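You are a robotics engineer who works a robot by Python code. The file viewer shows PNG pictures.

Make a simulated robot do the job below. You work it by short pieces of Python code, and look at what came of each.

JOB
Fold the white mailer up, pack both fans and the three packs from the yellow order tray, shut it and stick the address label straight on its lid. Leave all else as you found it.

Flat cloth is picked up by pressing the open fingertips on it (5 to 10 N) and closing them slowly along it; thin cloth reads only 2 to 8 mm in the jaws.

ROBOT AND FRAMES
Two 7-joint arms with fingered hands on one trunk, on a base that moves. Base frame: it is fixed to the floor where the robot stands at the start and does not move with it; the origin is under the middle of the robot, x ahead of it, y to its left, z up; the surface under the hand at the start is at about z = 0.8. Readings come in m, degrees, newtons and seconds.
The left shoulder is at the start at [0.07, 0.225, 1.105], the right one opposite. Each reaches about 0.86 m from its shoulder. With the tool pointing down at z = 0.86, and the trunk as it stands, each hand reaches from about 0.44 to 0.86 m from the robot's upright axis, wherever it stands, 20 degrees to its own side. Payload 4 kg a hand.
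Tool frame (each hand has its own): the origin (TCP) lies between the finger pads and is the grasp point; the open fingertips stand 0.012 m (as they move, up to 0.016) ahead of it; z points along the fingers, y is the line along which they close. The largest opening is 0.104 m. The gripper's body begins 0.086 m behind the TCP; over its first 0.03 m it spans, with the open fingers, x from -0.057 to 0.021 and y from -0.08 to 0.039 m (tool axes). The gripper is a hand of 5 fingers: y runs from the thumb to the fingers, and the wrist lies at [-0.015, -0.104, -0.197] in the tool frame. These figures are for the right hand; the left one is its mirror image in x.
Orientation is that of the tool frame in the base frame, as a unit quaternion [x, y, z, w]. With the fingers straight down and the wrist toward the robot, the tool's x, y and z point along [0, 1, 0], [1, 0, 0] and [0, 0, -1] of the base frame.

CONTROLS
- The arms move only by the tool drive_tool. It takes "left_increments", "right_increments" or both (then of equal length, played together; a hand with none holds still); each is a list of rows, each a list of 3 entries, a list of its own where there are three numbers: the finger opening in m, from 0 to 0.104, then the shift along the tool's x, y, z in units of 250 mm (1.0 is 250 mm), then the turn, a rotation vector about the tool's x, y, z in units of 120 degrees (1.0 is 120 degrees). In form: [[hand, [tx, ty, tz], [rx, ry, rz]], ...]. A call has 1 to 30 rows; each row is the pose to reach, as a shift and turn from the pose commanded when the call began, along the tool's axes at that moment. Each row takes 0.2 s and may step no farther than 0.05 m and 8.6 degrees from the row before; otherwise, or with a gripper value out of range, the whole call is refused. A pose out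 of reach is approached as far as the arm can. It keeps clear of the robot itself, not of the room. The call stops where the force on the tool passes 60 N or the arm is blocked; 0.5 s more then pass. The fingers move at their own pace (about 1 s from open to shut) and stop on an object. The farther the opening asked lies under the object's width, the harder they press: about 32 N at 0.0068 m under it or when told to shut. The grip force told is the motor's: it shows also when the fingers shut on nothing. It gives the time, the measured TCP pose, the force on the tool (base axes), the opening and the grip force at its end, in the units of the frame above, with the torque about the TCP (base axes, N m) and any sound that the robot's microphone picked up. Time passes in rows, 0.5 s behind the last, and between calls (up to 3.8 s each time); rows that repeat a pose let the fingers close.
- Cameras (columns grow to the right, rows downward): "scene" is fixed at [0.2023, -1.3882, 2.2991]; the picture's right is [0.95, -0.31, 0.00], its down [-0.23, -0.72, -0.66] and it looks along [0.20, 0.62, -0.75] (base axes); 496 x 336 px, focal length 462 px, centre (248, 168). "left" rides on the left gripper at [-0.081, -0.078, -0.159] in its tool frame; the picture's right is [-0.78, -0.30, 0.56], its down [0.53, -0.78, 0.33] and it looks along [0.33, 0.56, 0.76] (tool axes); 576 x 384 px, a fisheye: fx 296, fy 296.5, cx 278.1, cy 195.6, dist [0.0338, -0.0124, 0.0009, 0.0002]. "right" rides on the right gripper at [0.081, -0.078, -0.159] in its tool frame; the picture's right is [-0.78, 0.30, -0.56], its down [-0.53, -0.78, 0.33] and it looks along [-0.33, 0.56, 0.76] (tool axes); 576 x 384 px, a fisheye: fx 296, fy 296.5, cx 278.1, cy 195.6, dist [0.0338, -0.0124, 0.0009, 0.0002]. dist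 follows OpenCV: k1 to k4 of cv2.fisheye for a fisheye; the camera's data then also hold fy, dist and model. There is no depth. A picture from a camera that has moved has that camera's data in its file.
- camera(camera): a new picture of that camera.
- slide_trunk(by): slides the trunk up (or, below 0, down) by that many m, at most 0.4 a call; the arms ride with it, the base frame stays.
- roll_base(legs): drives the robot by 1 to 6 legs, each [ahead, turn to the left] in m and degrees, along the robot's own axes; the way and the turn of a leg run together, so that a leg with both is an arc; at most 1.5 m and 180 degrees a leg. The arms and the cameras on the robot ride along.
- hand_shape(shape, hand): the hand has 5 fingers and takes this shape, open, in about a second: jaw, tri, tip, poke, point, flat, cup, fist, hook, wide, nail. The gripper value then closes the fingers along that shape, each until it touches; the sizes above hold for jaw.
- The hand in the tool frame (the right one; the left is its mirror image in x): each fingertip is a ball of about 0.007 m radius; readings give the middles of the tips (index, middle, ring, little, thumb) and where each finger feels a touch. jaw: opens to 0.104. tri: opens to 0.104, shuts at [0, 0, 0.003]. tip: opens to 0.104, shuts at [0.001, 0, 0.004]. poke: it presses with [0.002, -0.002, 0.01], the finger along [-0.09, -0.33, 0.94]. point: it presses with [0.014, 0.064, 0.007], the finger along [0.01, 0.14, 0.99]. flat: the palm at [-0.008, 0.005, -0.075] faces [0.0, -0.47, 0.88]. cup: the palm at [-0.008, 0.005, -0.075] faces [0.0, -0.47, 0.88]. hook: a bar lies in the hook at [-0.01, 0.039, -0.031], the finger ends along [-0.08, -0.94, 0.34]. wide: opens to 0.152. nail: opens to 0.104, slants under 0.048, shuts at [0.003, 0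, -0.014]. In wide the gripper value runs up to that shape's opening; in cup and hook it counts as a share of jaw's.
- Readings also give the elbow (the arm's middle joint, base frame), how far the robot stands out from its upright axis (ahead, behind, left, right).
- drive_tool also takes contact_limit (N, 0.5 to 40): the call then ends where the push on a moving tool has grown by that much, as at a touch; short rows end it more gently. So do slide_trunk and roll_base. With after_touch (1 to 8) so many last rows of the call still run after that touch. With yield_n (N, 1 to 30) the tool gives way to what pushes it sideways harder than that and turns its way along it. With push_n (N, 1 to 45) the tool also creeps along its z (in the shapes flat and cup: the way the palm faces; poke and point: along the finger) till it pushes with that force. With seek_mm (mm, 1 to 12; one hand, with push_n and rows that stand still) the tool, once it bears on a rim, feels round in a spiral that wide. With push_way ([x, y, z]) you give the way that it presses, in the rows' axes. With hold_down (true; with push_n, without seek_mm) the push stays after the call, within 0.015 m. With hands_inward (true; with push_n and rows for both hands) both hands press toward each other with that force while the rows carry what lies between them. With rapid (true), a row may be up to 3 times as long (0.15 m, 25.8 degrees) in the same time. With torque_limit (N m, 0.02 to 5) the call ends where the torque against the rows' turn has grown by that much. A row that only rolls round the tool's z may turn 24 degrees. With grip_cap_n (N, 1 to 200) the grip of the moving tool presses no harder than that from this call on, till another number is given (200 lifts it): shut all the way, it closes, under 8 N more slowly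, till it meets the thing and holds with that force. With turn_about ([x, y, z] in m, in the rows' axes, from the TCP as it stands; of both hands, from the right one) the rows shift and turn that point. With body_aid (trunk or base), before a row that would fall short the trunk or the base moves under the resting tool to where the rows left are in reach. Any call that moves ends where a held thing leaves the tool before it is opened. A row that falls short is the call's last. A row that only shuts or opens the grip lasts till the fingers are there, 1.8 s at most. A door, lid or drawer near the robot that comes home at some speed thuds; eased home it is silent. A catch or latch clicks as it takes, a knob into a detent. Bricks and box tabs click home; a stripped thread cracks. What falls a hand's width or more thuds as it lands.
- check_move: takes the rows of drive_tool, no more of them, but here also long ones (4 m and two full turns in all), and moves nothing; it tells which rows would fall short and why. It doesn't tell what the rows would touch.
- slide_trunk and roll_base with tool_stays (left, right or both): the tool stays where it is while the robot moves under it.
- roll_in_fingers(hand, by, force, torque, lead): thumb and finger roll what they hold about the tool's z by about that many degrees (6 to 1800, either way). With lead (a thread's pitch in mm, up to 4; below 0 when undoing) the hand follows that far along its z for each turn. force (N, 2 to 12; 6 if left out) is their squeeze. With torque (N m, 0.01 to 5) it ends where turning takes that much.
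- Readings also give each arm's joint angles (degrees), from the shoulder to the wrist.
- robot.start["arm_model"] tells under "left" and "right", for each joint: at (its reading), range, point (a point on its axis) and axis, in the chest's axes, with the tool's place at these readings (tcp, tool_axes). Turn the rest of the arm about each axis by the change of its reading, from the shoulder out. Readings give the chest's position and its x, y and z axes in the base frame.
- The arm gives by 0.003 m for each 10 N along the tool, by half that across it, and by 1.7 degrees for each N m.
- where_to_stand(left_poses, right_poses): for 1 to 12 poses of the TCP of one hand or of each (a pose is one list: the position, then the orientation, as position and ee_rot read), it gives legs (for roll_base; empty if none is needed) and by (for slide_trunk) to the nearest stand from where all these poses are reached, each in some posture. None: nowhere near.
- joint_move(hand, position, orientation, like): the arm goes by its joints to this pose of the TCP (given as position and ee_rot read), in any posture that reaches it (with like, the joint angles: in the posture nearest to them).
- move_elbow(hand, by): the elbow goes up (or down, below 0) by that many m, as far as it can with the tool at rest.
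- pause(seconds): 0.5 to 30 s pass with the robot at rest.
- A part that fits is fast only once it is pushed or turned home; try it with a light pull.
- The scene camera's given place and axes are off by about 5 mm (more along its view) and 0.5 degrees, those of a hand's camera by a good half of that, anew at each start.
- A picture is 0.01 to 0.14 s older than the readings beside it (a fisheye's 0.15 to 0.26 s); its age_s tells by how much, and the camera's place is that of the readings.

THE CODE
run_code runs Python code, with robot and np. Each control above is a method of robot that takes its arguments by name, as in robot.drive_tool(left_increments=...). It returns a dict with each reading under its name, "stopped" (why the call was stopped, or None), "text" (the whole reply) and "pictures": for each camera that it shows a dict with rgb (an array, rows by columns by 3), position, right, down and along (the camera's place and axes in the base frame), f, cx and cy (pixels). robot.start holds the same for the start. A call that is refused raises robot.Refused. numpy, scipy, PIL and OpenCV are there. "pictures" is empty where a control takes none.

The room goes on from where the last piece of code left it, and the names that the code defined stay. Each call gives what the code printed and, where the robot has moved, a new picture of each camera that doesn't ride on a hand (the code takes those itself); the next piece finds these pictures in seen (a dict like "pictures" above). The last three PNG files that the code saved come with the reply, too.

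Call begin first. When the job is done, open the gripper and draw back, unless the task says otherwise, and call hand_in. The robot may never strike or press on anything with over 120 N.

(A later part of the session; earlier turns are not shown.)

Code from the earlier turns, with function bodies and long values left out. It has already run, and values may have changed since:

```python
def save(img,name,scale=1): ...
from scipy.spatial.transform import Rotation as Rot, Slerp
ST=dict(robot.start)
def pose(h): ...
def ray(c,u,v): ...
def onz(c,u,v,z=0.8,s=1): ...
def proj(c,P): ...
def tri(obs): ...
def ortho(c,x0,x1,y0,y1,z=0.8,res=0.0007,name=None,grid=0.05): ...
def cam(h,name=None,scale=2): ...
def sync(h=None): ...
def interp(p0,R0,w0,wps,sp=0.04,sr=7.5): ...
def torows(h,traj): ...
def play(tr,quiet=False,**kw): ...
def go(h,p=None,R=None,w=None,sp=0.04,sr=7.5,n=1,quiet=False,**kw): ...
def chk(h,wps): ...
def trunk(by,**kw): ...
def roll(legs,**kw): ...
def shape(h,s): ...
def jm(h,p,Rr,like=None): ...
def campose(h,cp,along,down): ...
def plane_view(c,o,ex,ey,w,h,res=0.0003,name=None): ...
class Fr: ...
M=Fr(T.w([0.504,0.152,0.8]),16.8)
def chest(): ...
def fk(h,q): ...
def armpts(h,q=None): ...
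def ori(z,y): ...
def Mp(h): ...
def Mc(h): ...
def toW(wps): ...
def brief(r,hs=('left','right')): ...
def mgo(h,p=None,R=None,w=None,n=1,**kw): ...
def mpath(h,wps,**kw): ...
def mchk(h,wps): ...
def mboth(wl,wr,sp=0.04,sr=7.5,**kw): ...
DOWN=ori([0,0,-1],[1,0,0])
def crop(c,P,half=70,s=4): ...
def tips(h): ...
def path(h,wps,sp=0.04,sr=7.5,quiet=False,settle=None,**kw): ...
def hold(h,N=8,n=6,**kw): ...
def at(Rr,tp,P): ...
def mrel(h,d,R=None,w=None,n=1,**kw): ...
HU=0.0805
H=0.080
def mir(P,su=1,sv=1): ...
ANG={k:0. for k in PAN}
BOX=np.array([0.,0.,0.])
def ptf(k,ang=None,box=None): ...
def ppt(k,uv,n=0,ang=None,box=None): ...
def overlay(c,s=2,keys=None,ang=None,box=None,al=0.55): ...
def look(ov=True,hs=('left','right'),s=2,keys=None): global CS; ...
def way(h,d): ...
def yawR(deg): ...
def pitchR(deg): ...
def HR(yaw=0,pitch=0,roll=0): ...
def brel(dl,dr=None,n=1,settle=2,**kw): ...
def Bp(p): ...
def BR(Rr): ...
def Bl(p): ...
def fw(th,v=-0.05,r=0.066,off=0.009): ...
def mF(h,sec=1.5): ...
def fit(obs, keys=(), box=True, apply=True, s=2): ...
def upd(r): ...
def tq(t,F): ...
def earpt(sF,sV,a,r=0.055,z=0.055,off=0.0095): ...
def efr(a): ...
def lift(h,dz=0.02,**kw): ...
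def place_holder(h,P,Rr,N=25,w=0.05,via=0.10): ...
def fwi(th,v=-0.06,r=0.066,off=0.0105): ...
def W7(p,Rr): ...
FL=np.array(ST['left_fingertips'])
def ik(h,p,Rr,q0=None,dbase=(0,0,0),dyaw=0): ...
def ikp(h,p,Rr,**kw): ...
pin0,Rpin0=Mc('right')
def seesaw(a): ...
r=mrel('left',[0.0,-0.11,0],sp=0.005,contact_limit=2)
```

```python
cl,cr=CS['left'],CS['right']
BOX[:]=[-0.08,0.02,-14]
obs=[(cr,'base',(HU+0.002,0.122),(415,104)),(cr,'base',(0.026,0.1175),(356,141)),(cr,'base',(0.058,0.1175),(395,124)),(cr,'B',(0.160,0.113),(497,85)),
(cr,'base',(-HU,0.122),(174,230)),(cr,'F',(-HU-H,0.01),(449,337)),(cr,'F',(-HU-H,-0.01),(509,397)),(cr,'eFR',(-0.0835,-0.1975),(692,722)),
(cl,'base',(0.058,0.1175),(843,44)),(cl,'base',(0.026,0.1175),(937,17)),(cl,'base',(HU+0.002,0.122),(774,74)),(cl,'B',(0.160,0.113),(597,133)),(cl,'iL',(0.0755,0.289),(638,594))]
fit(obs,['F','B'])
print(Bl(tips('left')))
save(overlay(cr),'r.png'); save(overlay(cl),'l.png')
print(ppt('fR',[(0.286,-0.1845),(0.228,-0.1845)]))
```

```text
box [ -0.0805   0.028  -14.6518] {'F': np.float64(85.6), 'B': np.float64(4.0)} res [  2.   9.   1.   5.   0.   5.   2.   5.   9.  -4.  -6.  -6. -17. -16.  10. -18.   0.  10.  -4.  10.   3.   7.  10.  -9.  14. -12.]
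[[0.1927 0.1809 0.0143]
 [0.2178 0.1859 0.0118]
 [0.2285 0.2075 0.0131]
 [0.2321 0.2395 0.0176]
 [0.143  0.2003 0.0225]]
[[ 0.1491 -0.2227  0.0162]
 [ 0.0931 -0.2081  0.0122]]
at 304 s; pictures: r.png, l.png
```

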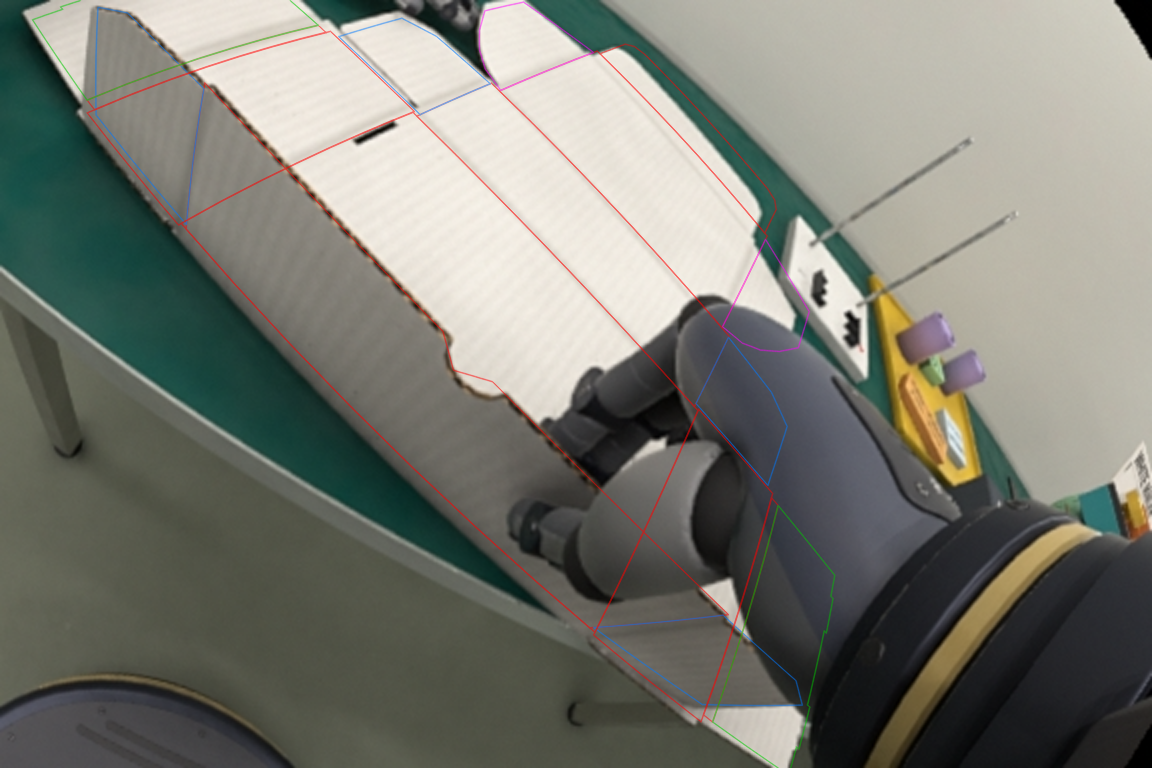

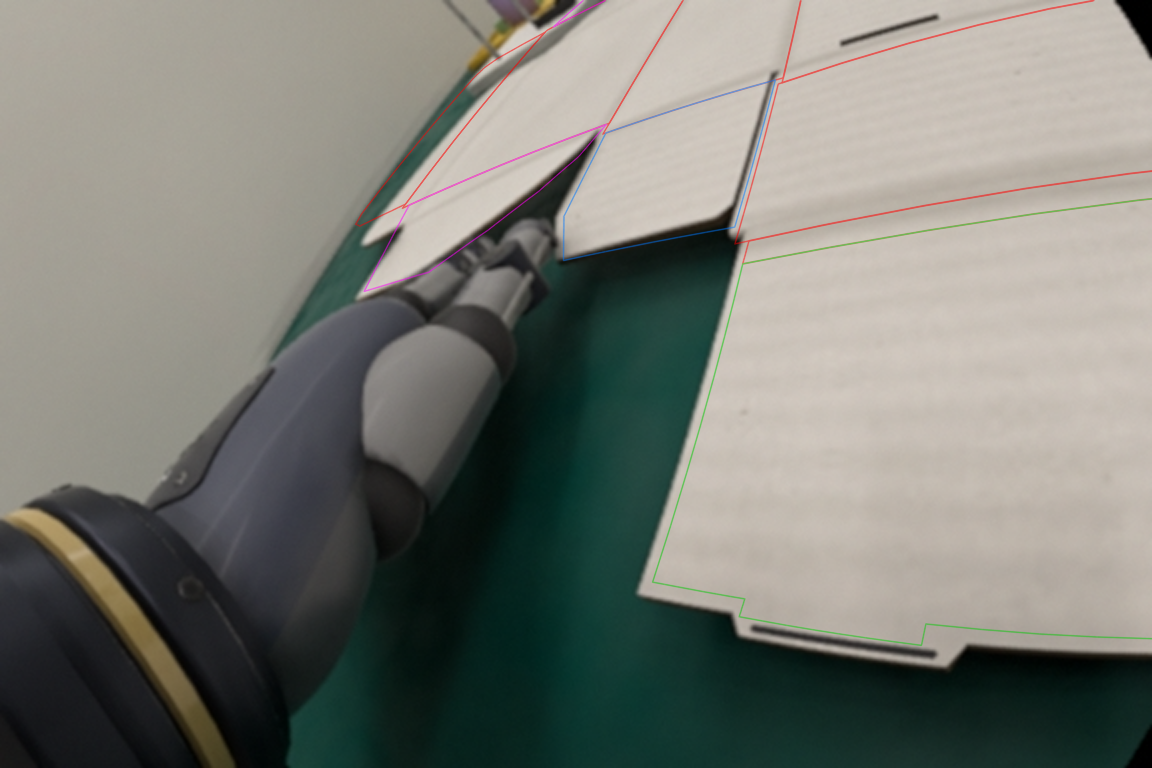

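```python
def brelv(d): return yawR(BOX[2]).apply(np.array(d,float))
r=mrel('left',brelv([0.033,-0.022,-0.002]),sp=0.004,contact_limit=3); print(Bl(tips('left')))
r=mrel('left',brelv([0.01,-0.03,0.0]),sp=0.004,contact_limit=3); print(Bl(tips('left')))
mgo('right',None,BR(HR(0,5)),quiet=True,sr=3)
mgo('right',w=0.05,n=4,quiet=True)
lift('right',0.06)
look();
```

```text
dev left [-0.0071  0.0037  0.0002] 0.2 deg
t=306.8 stopped=None
  left pM=[ 0.1513  0.2137 -0.0413] FM=[ 0.3 -0.2 -0.5] MM=[0.06 0.02 0.01] w=0.0001 g=0.1 q=[ 74  13 -41   6 101 -74 -93]
  > left_touch: [-, [0.01, 0.1095, -0.0259], -, -, -]
  > left hand out of reach, approached as far as the arm can: row 9 (row 9: the arm is stretched; short by 0.004 m and 0.0 degrees)
  > right_touch: [[0.0073, 0.0035, 0.004], [-0.0084, -0.0029, 0.0031], -, -, [-0.0007, -0.0033, 0.003]]
[[0.2189 0.1631 0.0127]
 [0.2417 0.1696 0.0103]
 [0.2545 0.1898 0.0116]
 [0.2581 0.2219 0.016 ]
 [0.1691 0.1824 0.0208]]
  dev left [-0.0036  0.0086 -0.0008] 0.1 deg
t=308.8 stopped=stopped in row 7 (left hand): the force on the tool changed by as much as was asked; the commanded pose now lies on the row's line, as far along as the tool got
  left pM=[ 0.1525  0.1914 -0.0421] FM=[ 0.1 -0.1  0.2] MM=[-0.02  0.05  0.04] w=0.0001 g=0.0 q=[ 69  15 -40  17  98 -71 -86]
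  > left_touch: [-, [0.009, 0.102, -0.0354], -, -, -]
  > right_touch: [[0.0077, 0.0038, 0.0054], [-0.0078, -0.0018, 0.0042], -, -, [-0.0009, -0.0031, 0.0032]]
  > stopped in row 7 (left hand): the force on the tool changed by as much as was asked; the commanded pose now lies on the row's line, as far along as the tool got
[[0.2256 0.1419 0.0119]
 [0.2487 0.1476 0.0098]
 [0.2613 0.1686 0.0107]
 [0.2649 0.2006 0.0151]
 [0.1759 0.1612 0.0201]]
at 315 s; pictures: scene, l.png, r.png
```

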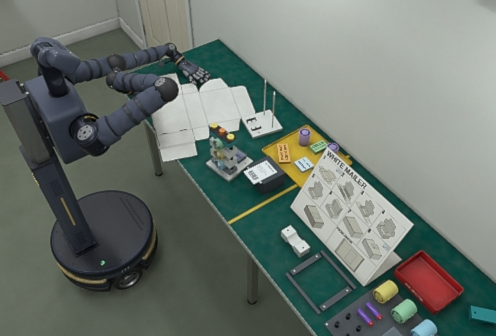

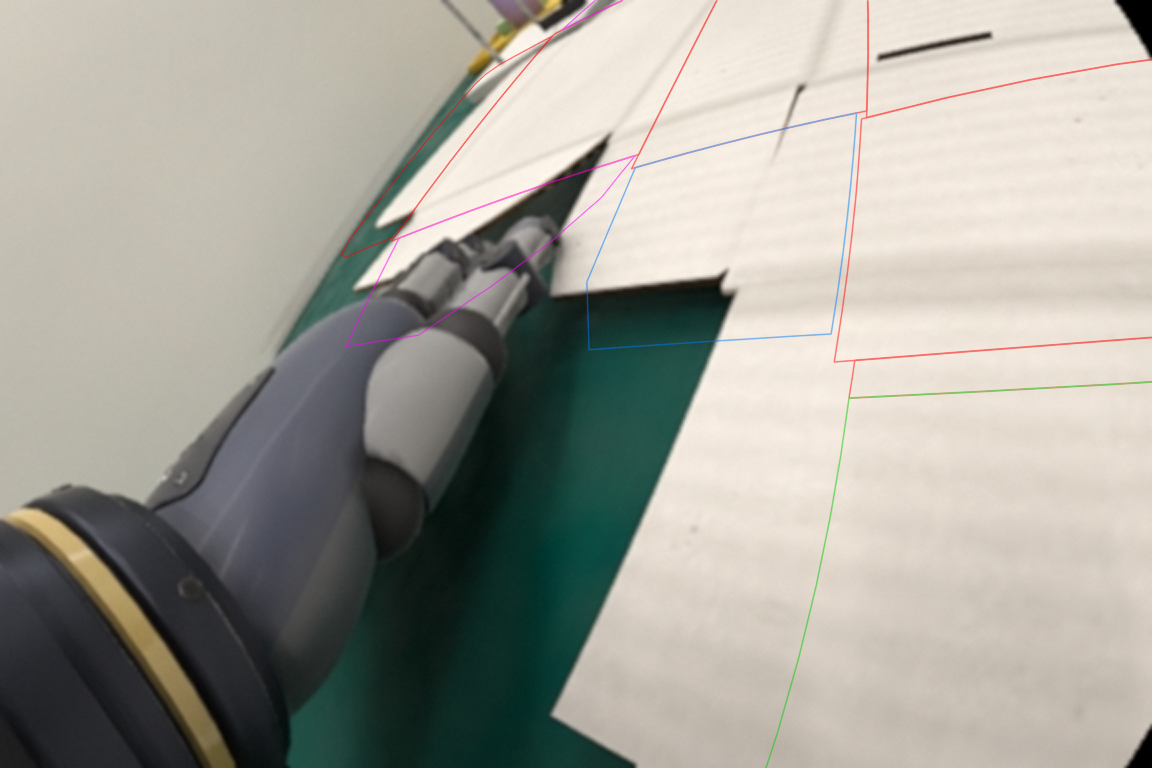

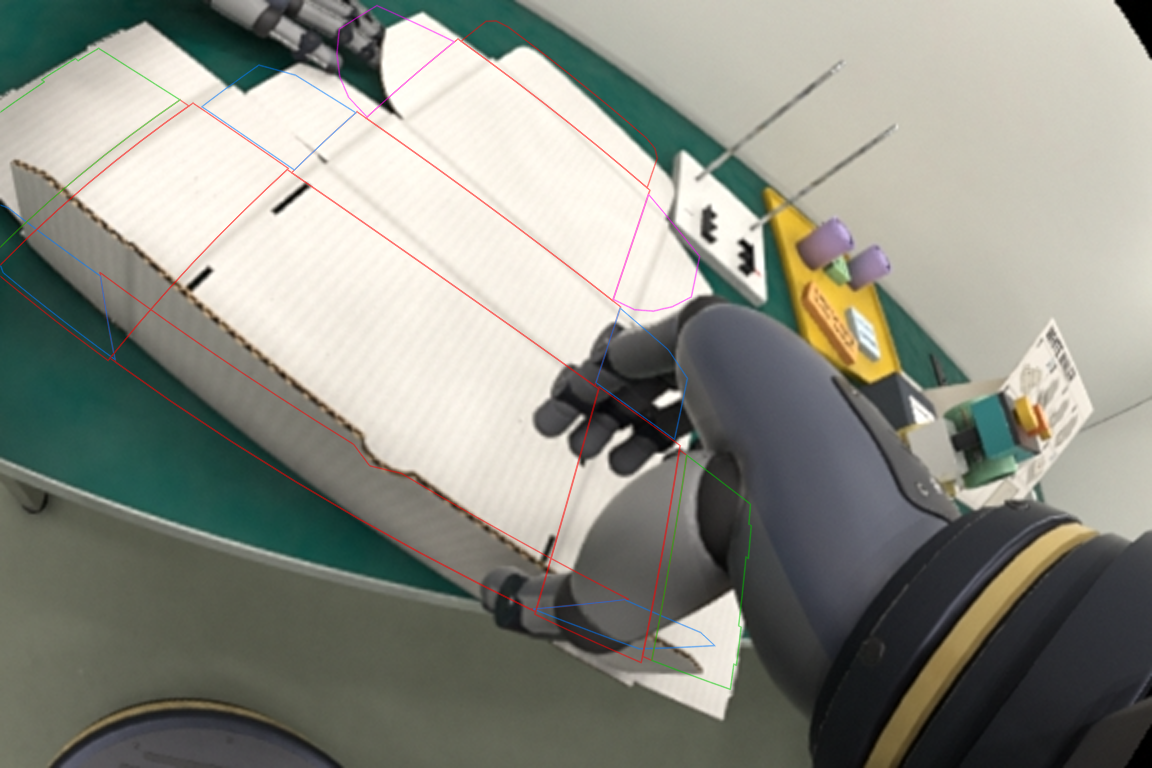

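```python
cl,cr=CS['left'],CS['right']
obs=[(cr,'base',(HU+0.002,0.122),(325,161)),(cr,'base',(0.026,0.1175),(275,211)),(cr,'base',(0.058,0.1175),(308,187)),(cr,'base',(-0.026,0.1175),(211,270)),(cr,'B',(0.160,0.113),(401,117)),
(cr,'F',(-HU-H,0.01),(362,432)),(cr,'F',(-HU-H,-0.01),(413,473)),(cr,'iR',(-0.0755,-0.289),(724,718)),(cr,'iL',(0.0755,0.289),(146,22)),
(cl,'base',(0.058,0.1175),(878,57)),(cl,'base',(0.026,0.1175),(991,35)),(cl,'base',(HU+0.002,0.122),(801,87)),(cl,'iL',(0.0755,0.289),(551,715))]
fit(obs,['F','B'])
print(Bl(tips('left')))
print(ppt('fR',[(0.286,-0.1845),(0.228,-0.1845)]),ppt('tuck',[(0.375,-0.109),(0.39,-0.09)]))
RHOLD_R=HR(88,0)
if mchk('right',[(Bp([0.0,0.01,0.12]),BR(RHOLD_R),0.05),(Bp([0.0,0.01,0.014]),BR(RHOLD_R),0.05)]):
    place_holder('right',(0.0,0.01),RHOLD_R,25,via=0.12)
    look();
```

```text
box [ -0.0748   0.0192 -20.4026] {'F': np.float64(82.9), 'B': np.float64(7.8)} res [  2.   6.   1.   5.   1.   3.   5.  -3.   5.   3.  -7.  -3. -13. -11.  -0.  -1.   5.  14.  -0.  21.  -8.  22.   0.  17.  26. -12.]
[[0.2006 0.1705 0.0113]
 [0.2244 0.1787 0.009 ]
 [0.2347 0.2001 0.0105]
 [0.2351 0.2323 0.0149]
 [0.1483 0.1837 0.02  ]]
[[ 0.1272 -0.2528  0.0297]
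 [ 0.0733 -0.2328  0.0218]] [[ 0.2361 -0.2128  0.0418]
 [ 0.2567 -0.2001  0.0439]]
right every row is in reach
  dev right [0.0021 0.001  0.0116] 0.3 deg
t=320.3 stopped=stopped in row 5 (right hand): the force on the tool changed by as much as was asked; the commanded pose now lies on the row's line, as far along as the tool got
  right pM=[-0.069   0.0289  0.0156] FM=[-0.9  0.9  1.9] MM=[ 0.03 -0.06  0.  ] w=0.0502 g=0.1 q=[  94   30 -105  103   85  -40   10]
  > left_touch: [[-0.0133, 0.0969, -0.0311], [0.0095, 0.1035, -0.0115], -, -, -]
  > right_touch: [-, [-0.0065, 0.0313, 0.012], -, -, -]
  > stopped in row 5 (right hand): the force on the tool changed by as much as was asked; the commanded pose now lies on the row's line, as far along as the tool got
t=322.0 stopped=None
  right pM=[-0.0697  0.0297  0.0147] FM=[-0.8 -3.9 25.4] MM=[-0.17  0.17 -0.02] w=0.0505 g=0.1 q=[  94   30 -105  103   84  -40   10]
  > left_mean force: [0.41, 0.61, -1.33]
  > left_touch: [-, [0.0094, 0.1015, -0.033], -, -, -]
  > right_mean force: [-0.03, -2.01, 20.4]
  > right_touch: [[0.0098, 0.0333, 0.0117], [-0.0071, 0.0306, 0.012], -, -, [0.0031, -0.0386, 0.0112]]
at 322 s; pictures: scene, l.png, r.png
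```

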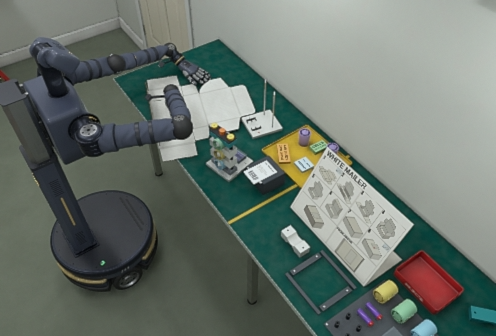

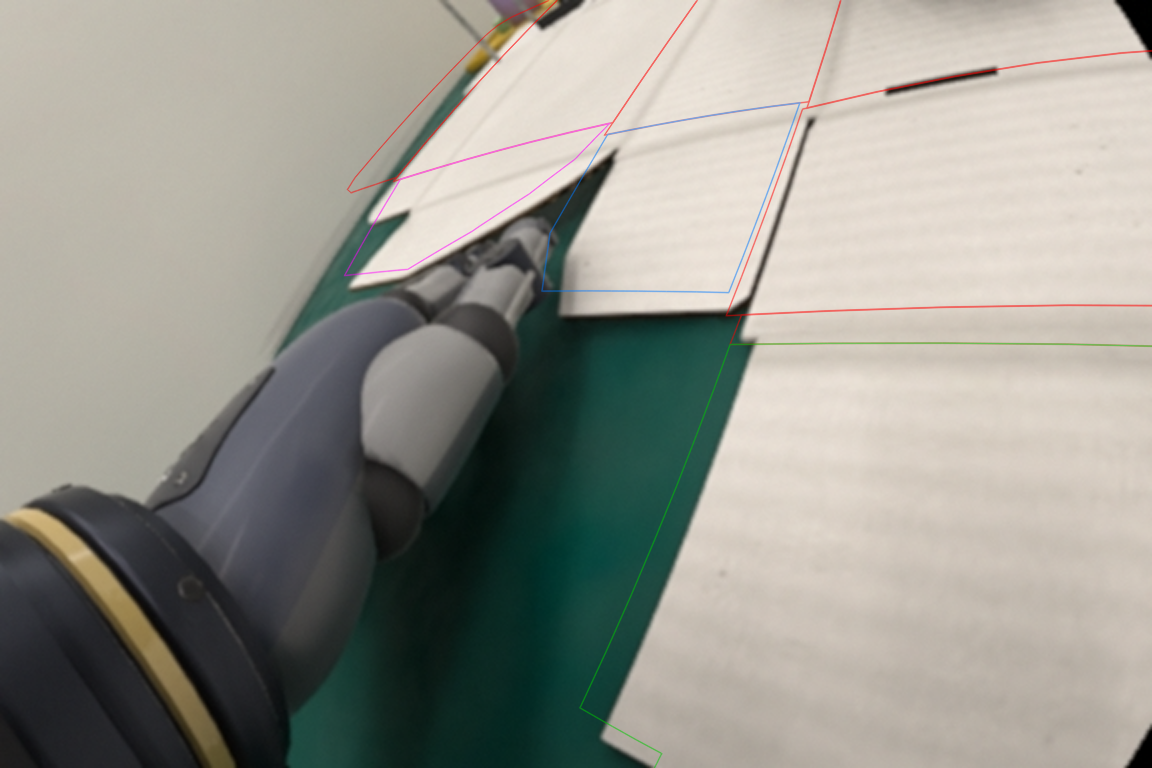

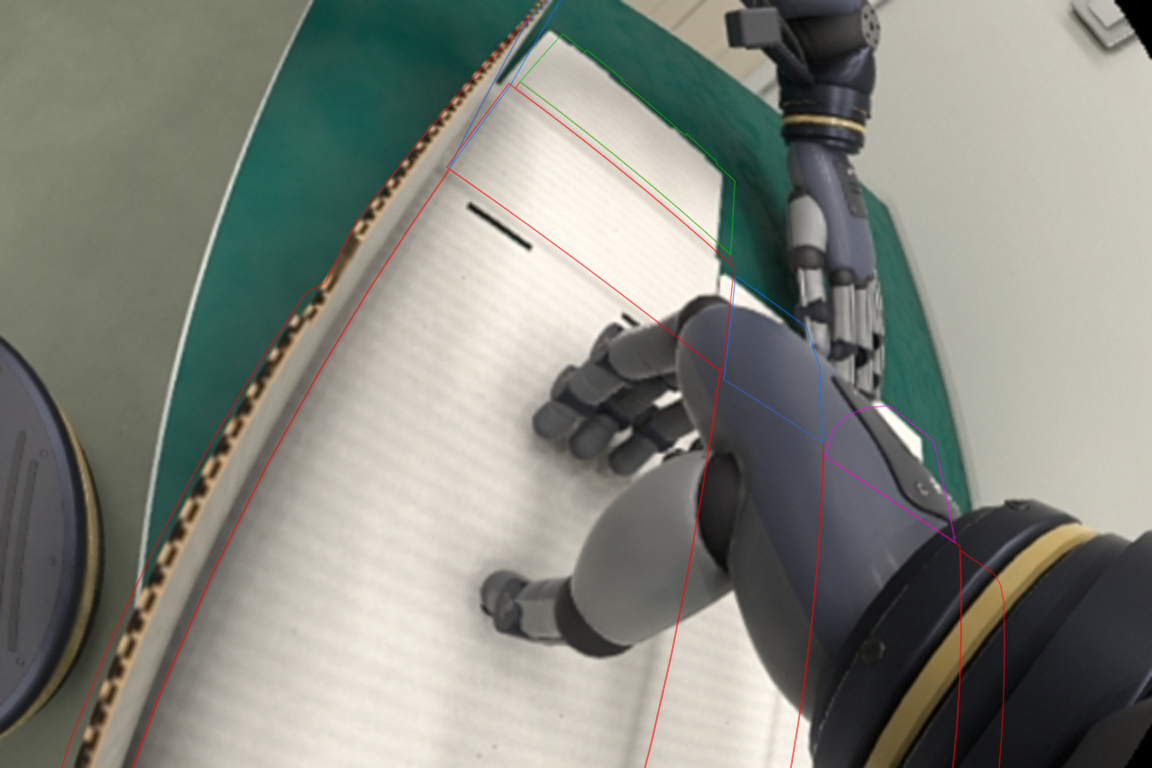

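```python
BOX[:]=[-0.078,0.021,-19.8]; ANG['B']=5
sync('left')
r=mrel('left',[0.002,-0.018,0.0],sp=0.003,contact_limit=4); print(Bl(tips('left')))
roll([[0,-20],[0.04,0]],tool_stays='both')
print(Bl(tips('left')), M.l(ST['chest position']))
look();
```

```text
t=323.9 stopped=None
  left pM=[ 0.154   0.173  -0.0405] FM=[ 0.1  2.4 -0.4] MM=[-0.01  0.03  0.06] w=0.0000 g=0.1 q=[ 69  14 -41  19  98 -70 -84]
  > left_touch: [-, [0.0084, 0.0883, -0.0481], -, -, -]
  > right_touch: [[0.0104, 0.034, 0.0115], [-0.0077, 0.0318, 0.0112], -, -, [0.0036, -0.0377, 0.0109]]
[[0.2126 0.1527 0.0099]
 [0.2371 0.1581 0.0111]
 [0.2483 0.1802 0.012 ]
 [0.249  0.2124 0.0165]
 [0.1636 0.1661 0.0217]]
t=328.4 stopped=None
  left pM=[ 0.154   0.1725 -0.0404] FM=[ 0.   0.7 -0.8] MM=[0.02 0.08 0.05] w=0.0000 g=0.1 q=[ 33  56 -27  72 107 -59 -64]
  right pM=[-0.0662  0.0264  0.0135] FM=[ 1.1 -7.2 24.8] MM=[-0.36  0.14  0.01] w=0.0487 g=0.8 q=[  91    4 -101   91   89  -42    1]
  > left_touch: [-, [0.0089, 0.09, -0.0433], -, -, -]
  > right_touch: [[0.0079, 0.0251, 0.0113], [-0.0068, 0.0257, 0.0118], -, -, [0.0014, -0.0411, 0.0104]]
[-0.0711, 0.1366, -1.9]
[[0.2141 0.1517 0.0086]
 [0.2396 0.1569 0.0114]
 [0.2485 0.1794 0.0119]
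 [0.2492 0.2116 0.0165]
 [0.1638 0.1653 0.0216]] [-0.5327 -0.0055  0.268 ]
at 328 s; pictures: scene, l.png, r.png
```

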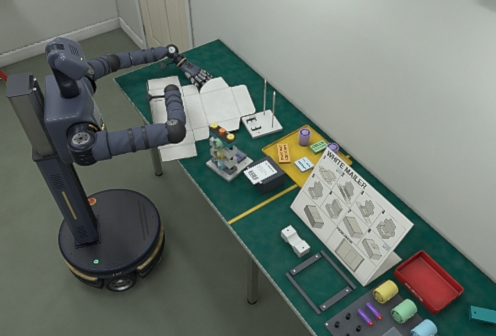

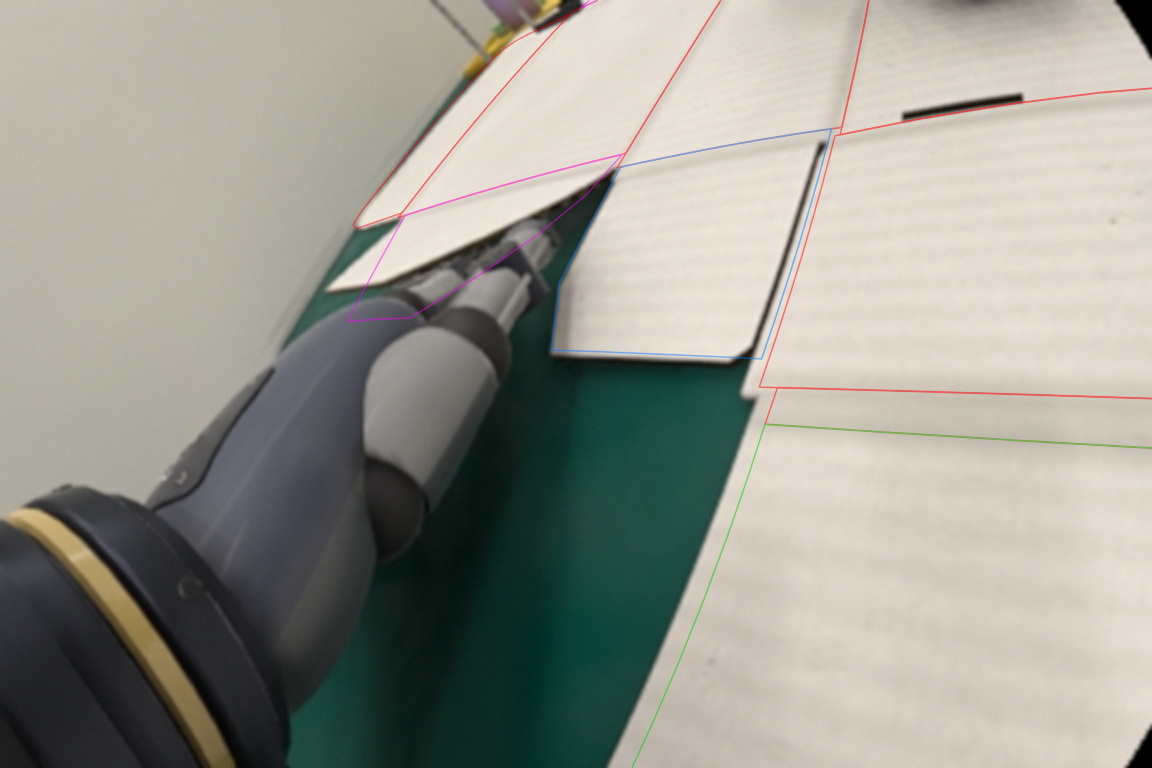

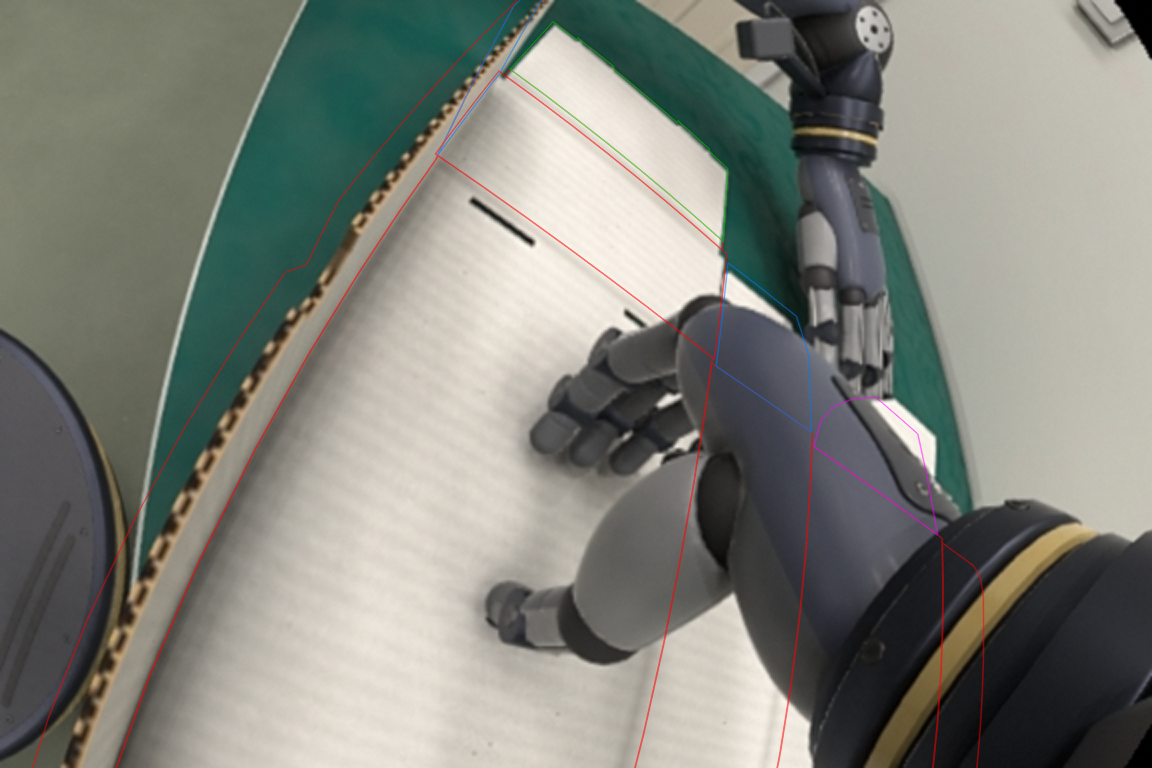

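```python
def HR2(yaw,pitch,roll): return yawR(yaw)*Rot.from_euler('x',roll,degrees=True)*pitchR(pitch)*DOWN
hold('right',25)
R1=BR(HR2(-78,18,8))
w1=(at(R1,FL[1],Bp([0.262,0.148,0.015])),R1,None)
w2=(at(R1,FL[1],Bp([0.265,0.11,0.018])),R1,None)
w3=(at(R1,FL[1],Bp([0.265,0.07,0.022])),R1,None)
def bw(th,r=0.12,v=0.105,off=0.011,yaw=-82):
    t=np.radians(th); Rr=BR(HR2(yaw,18,min(20,8+0.2*max(0,th-12))))
    return at(Rr,FL[4],Bp([HU+r*np.cos(t)+off*np.sin(t),v,0.002+r*np.sin(t)-off*np.cos(t)])),Rr
print(Bl(w1[0]+R1.apply(FL)))
if mchk('left',[w1,w2,w3]+[(*bw(t),None) for t in(20,40,60,85)]):
    r=mpath('left',[w1],sp=0.005,sr=3,contact_limit=3)
    if r['stopped'] is None: r=mpath('left',[w2,w3],sp=0.004,contact_limit=3)
    print(Bl(tips('left')))
    look();
```

```text
t=330.1 stopped=None
  right pM=[-0.0678  0.0262  0.0119] FM=[ 0.9 -5.7 24.4] MM=[-0.31  0.12  0.07] w=0.0501 g=0.8 q=[  91    4 -101   91   89  -42    1]
  > left_mean force: [-0.35, 0.68, -0.98]
  > left_touch: [-, [0.008, 0.0914, -0.0462], -, -, -]
  > right_mean force: [2.66, -4.88, 24.74]
  > right_touch: [[0.0083, 0.0255, 0.0107], [-0.0072, 0.0284, 0.011], -, -, [0.0006, -0.042, 0.0116]]
[[0.2349 0.1538 0.0143]
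 [0.262  0.148  0.015 ]
 [0.2797 0.1617 0.0197]
 [0.295  0.1893 0.0297]
 [0.1986 0.1905 0.0195]]
left left hand would fall short: row 1, 2 (row 1: the arm is stretched; short by 0.016 m and 6.0 degrees; another posture of the arm reaches the last pose; with body_aid the robot looks for a place from which the rows are in reach)
at 330 s; pictures: scene
```

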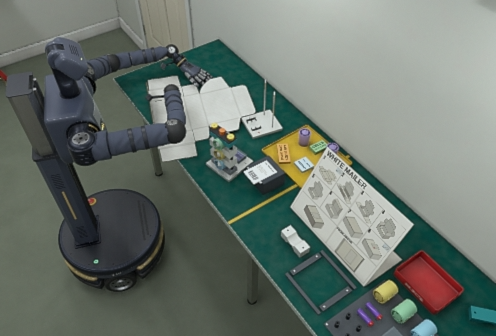

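```python
R1=BR(HR2(-68,18,11))
w1=(at(R1,FL[1],Bp([0.268,0.146,0.016])),R1,None)
w2=(at(R1,FL[1],Bp([0.272,0.11,0.019])),R1,None)
w3=(at(R1,FL[1],Bp([0.272,0.07,0.023])),R1,None)
def bw(th,r=0.12,v=0.105,off=0.011):
    yaw=-68-min(16,max(0,th-15)*0.35)
    t=np.radians(th); Rr=BR(HR2(yaw,18,min(20,11+0.2*max(0,th-12))))
    return at(Rr,FL[4],Bp([HU+r*np.cos(t)+off*np.sin(t),v,0.002+r*np.sin(t)-off*np.cos(t)])),Rr
print(Bl(w1[0]+R1.apply(FL)))
if mchk('left',[w1,w2,w3]+[(*bw(t),None) for t in(20,30,40,50,60,85)]):
    r=mpath('left',[w1],sp=0.005,sr=3,contact_limit=3)
    if r['stopped'] is None: r=mpath('left',[w2,w3],sp=0.004,contact_limit=3)
    print(Bl(tips('left')))
    look();
```

```text
[[0.2404 0.1471 0.014 ]
 [0.268  0.146  0.016 ]
 [0.2828 0.1625 0.0218]
 [0.2925 0.1921 0.0328]
 [0.1981 0.1768 0.0177]]
left every row is in reach
t=333.2 stopped=None
  left pM=[ 0.2167  0.1632 -0.0359] FM=[ 0.7  0.4 -1.7] MM=[-0.03 -0.03  0.04] w=0.0000 g=0.2 q=[  58   40  -31   33  103  -81 -100]
  > left_touch: [-, [0.0075, 0.0778, -0.054], -, -, -]
  > right_touch: [[0.0094, 0.0259, 0.011], [-0.008, 0.0276, 0.011], -, -, [-0.0002, -0.0419, 0.0107]]
  dev left [ 0.      0.0052 -0.002 ] 0.5 deg
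t=338.1 stopped=stopped in row 21 (left hand): the force on the tool changed by as much as was asked; the commanded pose now lies on the row's line, as far along as the tool got
  left pM=[ 0.1971  0.0945 -0.0312] FM=[ 0.6  0.1 -1.9] MM=[-0.08 -0.01  0.  ] w=0.0000 g=0.1 q=[ 51  40 -31  52 101 -73 -87]
  > right_touch: [[0.0088, 0.0269, 0.0111], [-0.0069, 0.028, 0.0114], -, -, [-0.0002, -0.0419, 0.0104]]
  > stopped in row 21 (left hand): the force on the tool changed by as much as was asked; the commanded pose now lies on the row's line, as far along as the tool got
[[0.2453 0.0771 0.0152]
 [0.2704 0.0741 0.0233]
 [0.286  0.0919 0.0275]
 [0.2965 0.1215 0.0359]
 [0.2006 0.1068 0.0224]]
at 338 s; pictures: scene, l.png, r.png
```

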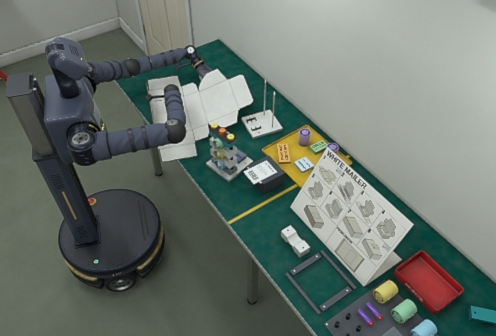

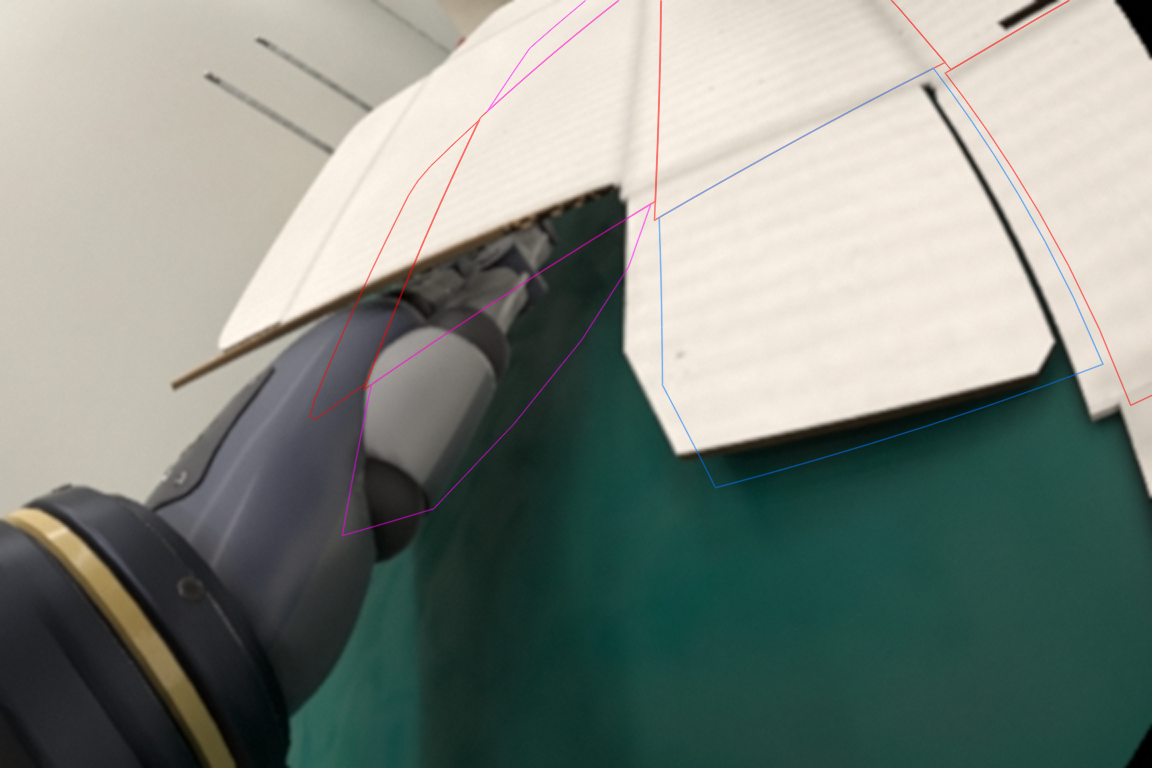

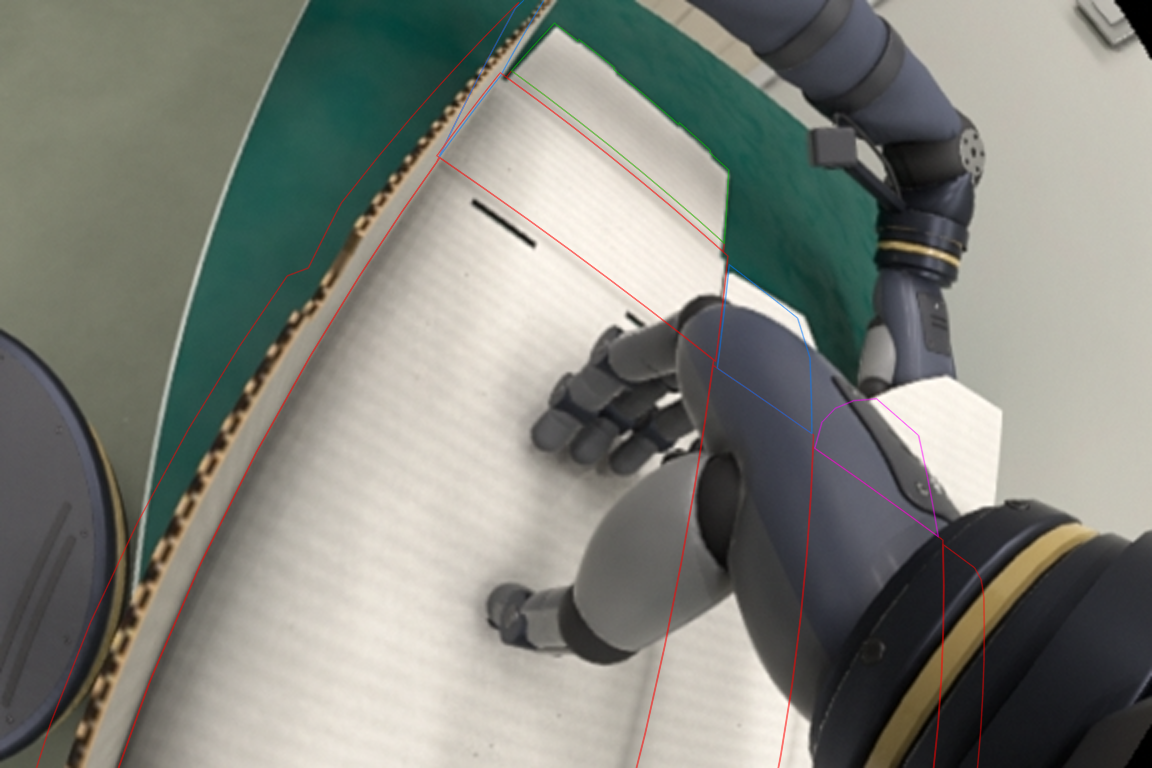

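```python
for t in (22,35,50,65,80):
    r=mgo('left',*bw(t),sp=0.005,sr=3,quiet=True,contact_limit=6); print(t,Bl(tips('left')[4]),brelv(0*np.ones(3))[:0],yawR(-BOX[2]).apply(mF('left',0.6)).round(1),ST['left_touch'])
    if r['stopped']: break
ANG['B']=t
look();
```

```text
22 [0.1964 0.1054 0.0357] [] [ 0.8  2.8 -2.8] [None, None, None, None, [-0.0397, 0.054, -0.056]]
35 [0.1832 0.1046 0.0613] [] [ 1.2  1.  -3.1] [None, None, None, None, [-0.0422, 0.0537, -0.0565]]
50 [0.1698 0.106  0.0854] [] [ 1.5  0.6 -2.3] [None, None, None, None, [-0.0426, 0.0539, -0.0566]]
65 [0.1427 0.1054 0.1049] [] [ 2.8 -0.3 -0.5] [None, None, None, None, [-0.0477, 0.0559, -0.0519]]
80 [0.1144 0.1028 0.1195] [] [ 2.1 -0.7 -0.3] [None, None, None, None, [-0.0434, 0.0583, -0.0515]]
at 350 s; pictures: scene, l.png, r.png
```

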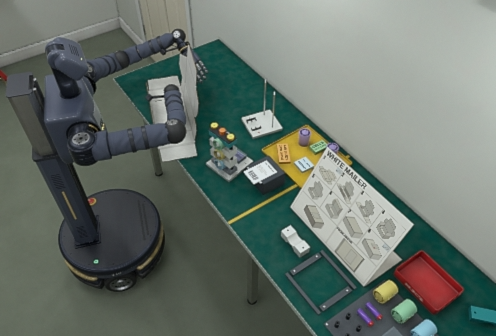

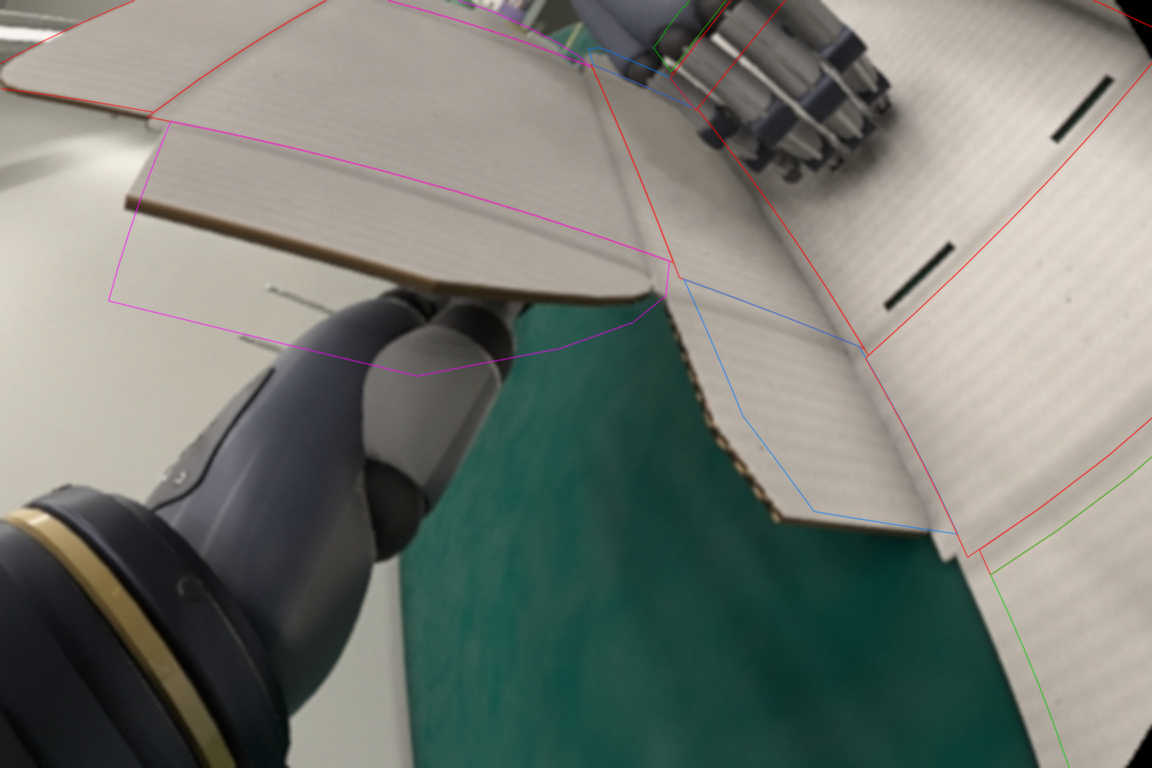

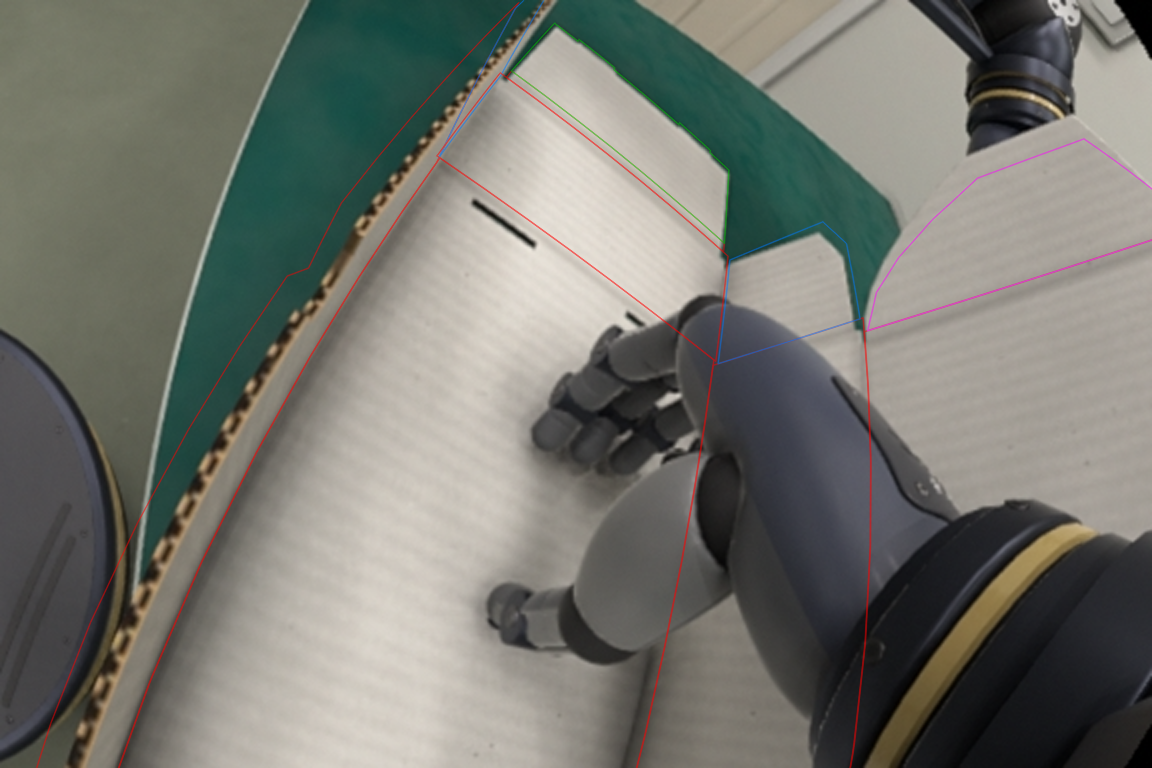

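```python
def bF(h,s=0.6): return yawR(-BOX[2]).apply(mF(h,s)).round(1)
for t in (65,50,40,33):
    r=mgo('left',*bw(t),sp=0.008,sr=3,quiet=True); print(t,bF('left'),ST['left_touch'])
lift('right',0.11)
RH2=HR(50,0)
if mchk('right',[(Bp([0.0,-0.1,0.13]),BR(HR(70,0)),0.06),(Bp([0.025,-0.25,0.12]),BR(RH2),0.06),(Bp([0.025,-0.25,0.014]),BR(RH2),0.06)]):
    mgo('right',Bp([0.0,-0.1,0.13]),BR(HR(70,0)),0.06,quiet=True)
    mgo('right',Bp([0.0,-0.22,0.12]),BR(RH2),0.06); print(armpts('right'))
ANG['B']=40
look();
```

```text
65 [1.7 0.  0. ] [None, None, None, None, [-0.0442, 0.0567, -0.0518]]
50 [ 0.8  0.2 -0.4] [None, None, None, None, [-0.0417, 0.053, -0.0561]]
40 [ 0.  -0.1 -0.2] None
33 [ 0.1 -0.   0.2] None
  dev right [-0.0015  0.0001 -0.011 ] 0.4 deg
right every row is in reach
t=363.3 stopped=None
  right pM=[-0.1509 -0.1857  0.1181] FM=[ 1.   0.1 -0.6] MM=[ 0.04  0.01 -0.01] w=0.0588 g=0.2 q=[ 109   44 -101  130   77  -54   44]
  > left_mean force: [-0.02, -0.18, 0.09]
  > right_mean force: [0.07, -0.55, 0.07]
[[-0.5376 -0.2404  0.2688]
 [-0.3831 -0.522   0.3471]
 [-0.2347 -0.2509  0.3159]
 [-0.151  -0.1851  0.1191]]
at 363 s; pictures: scene, l.png, r.png
```

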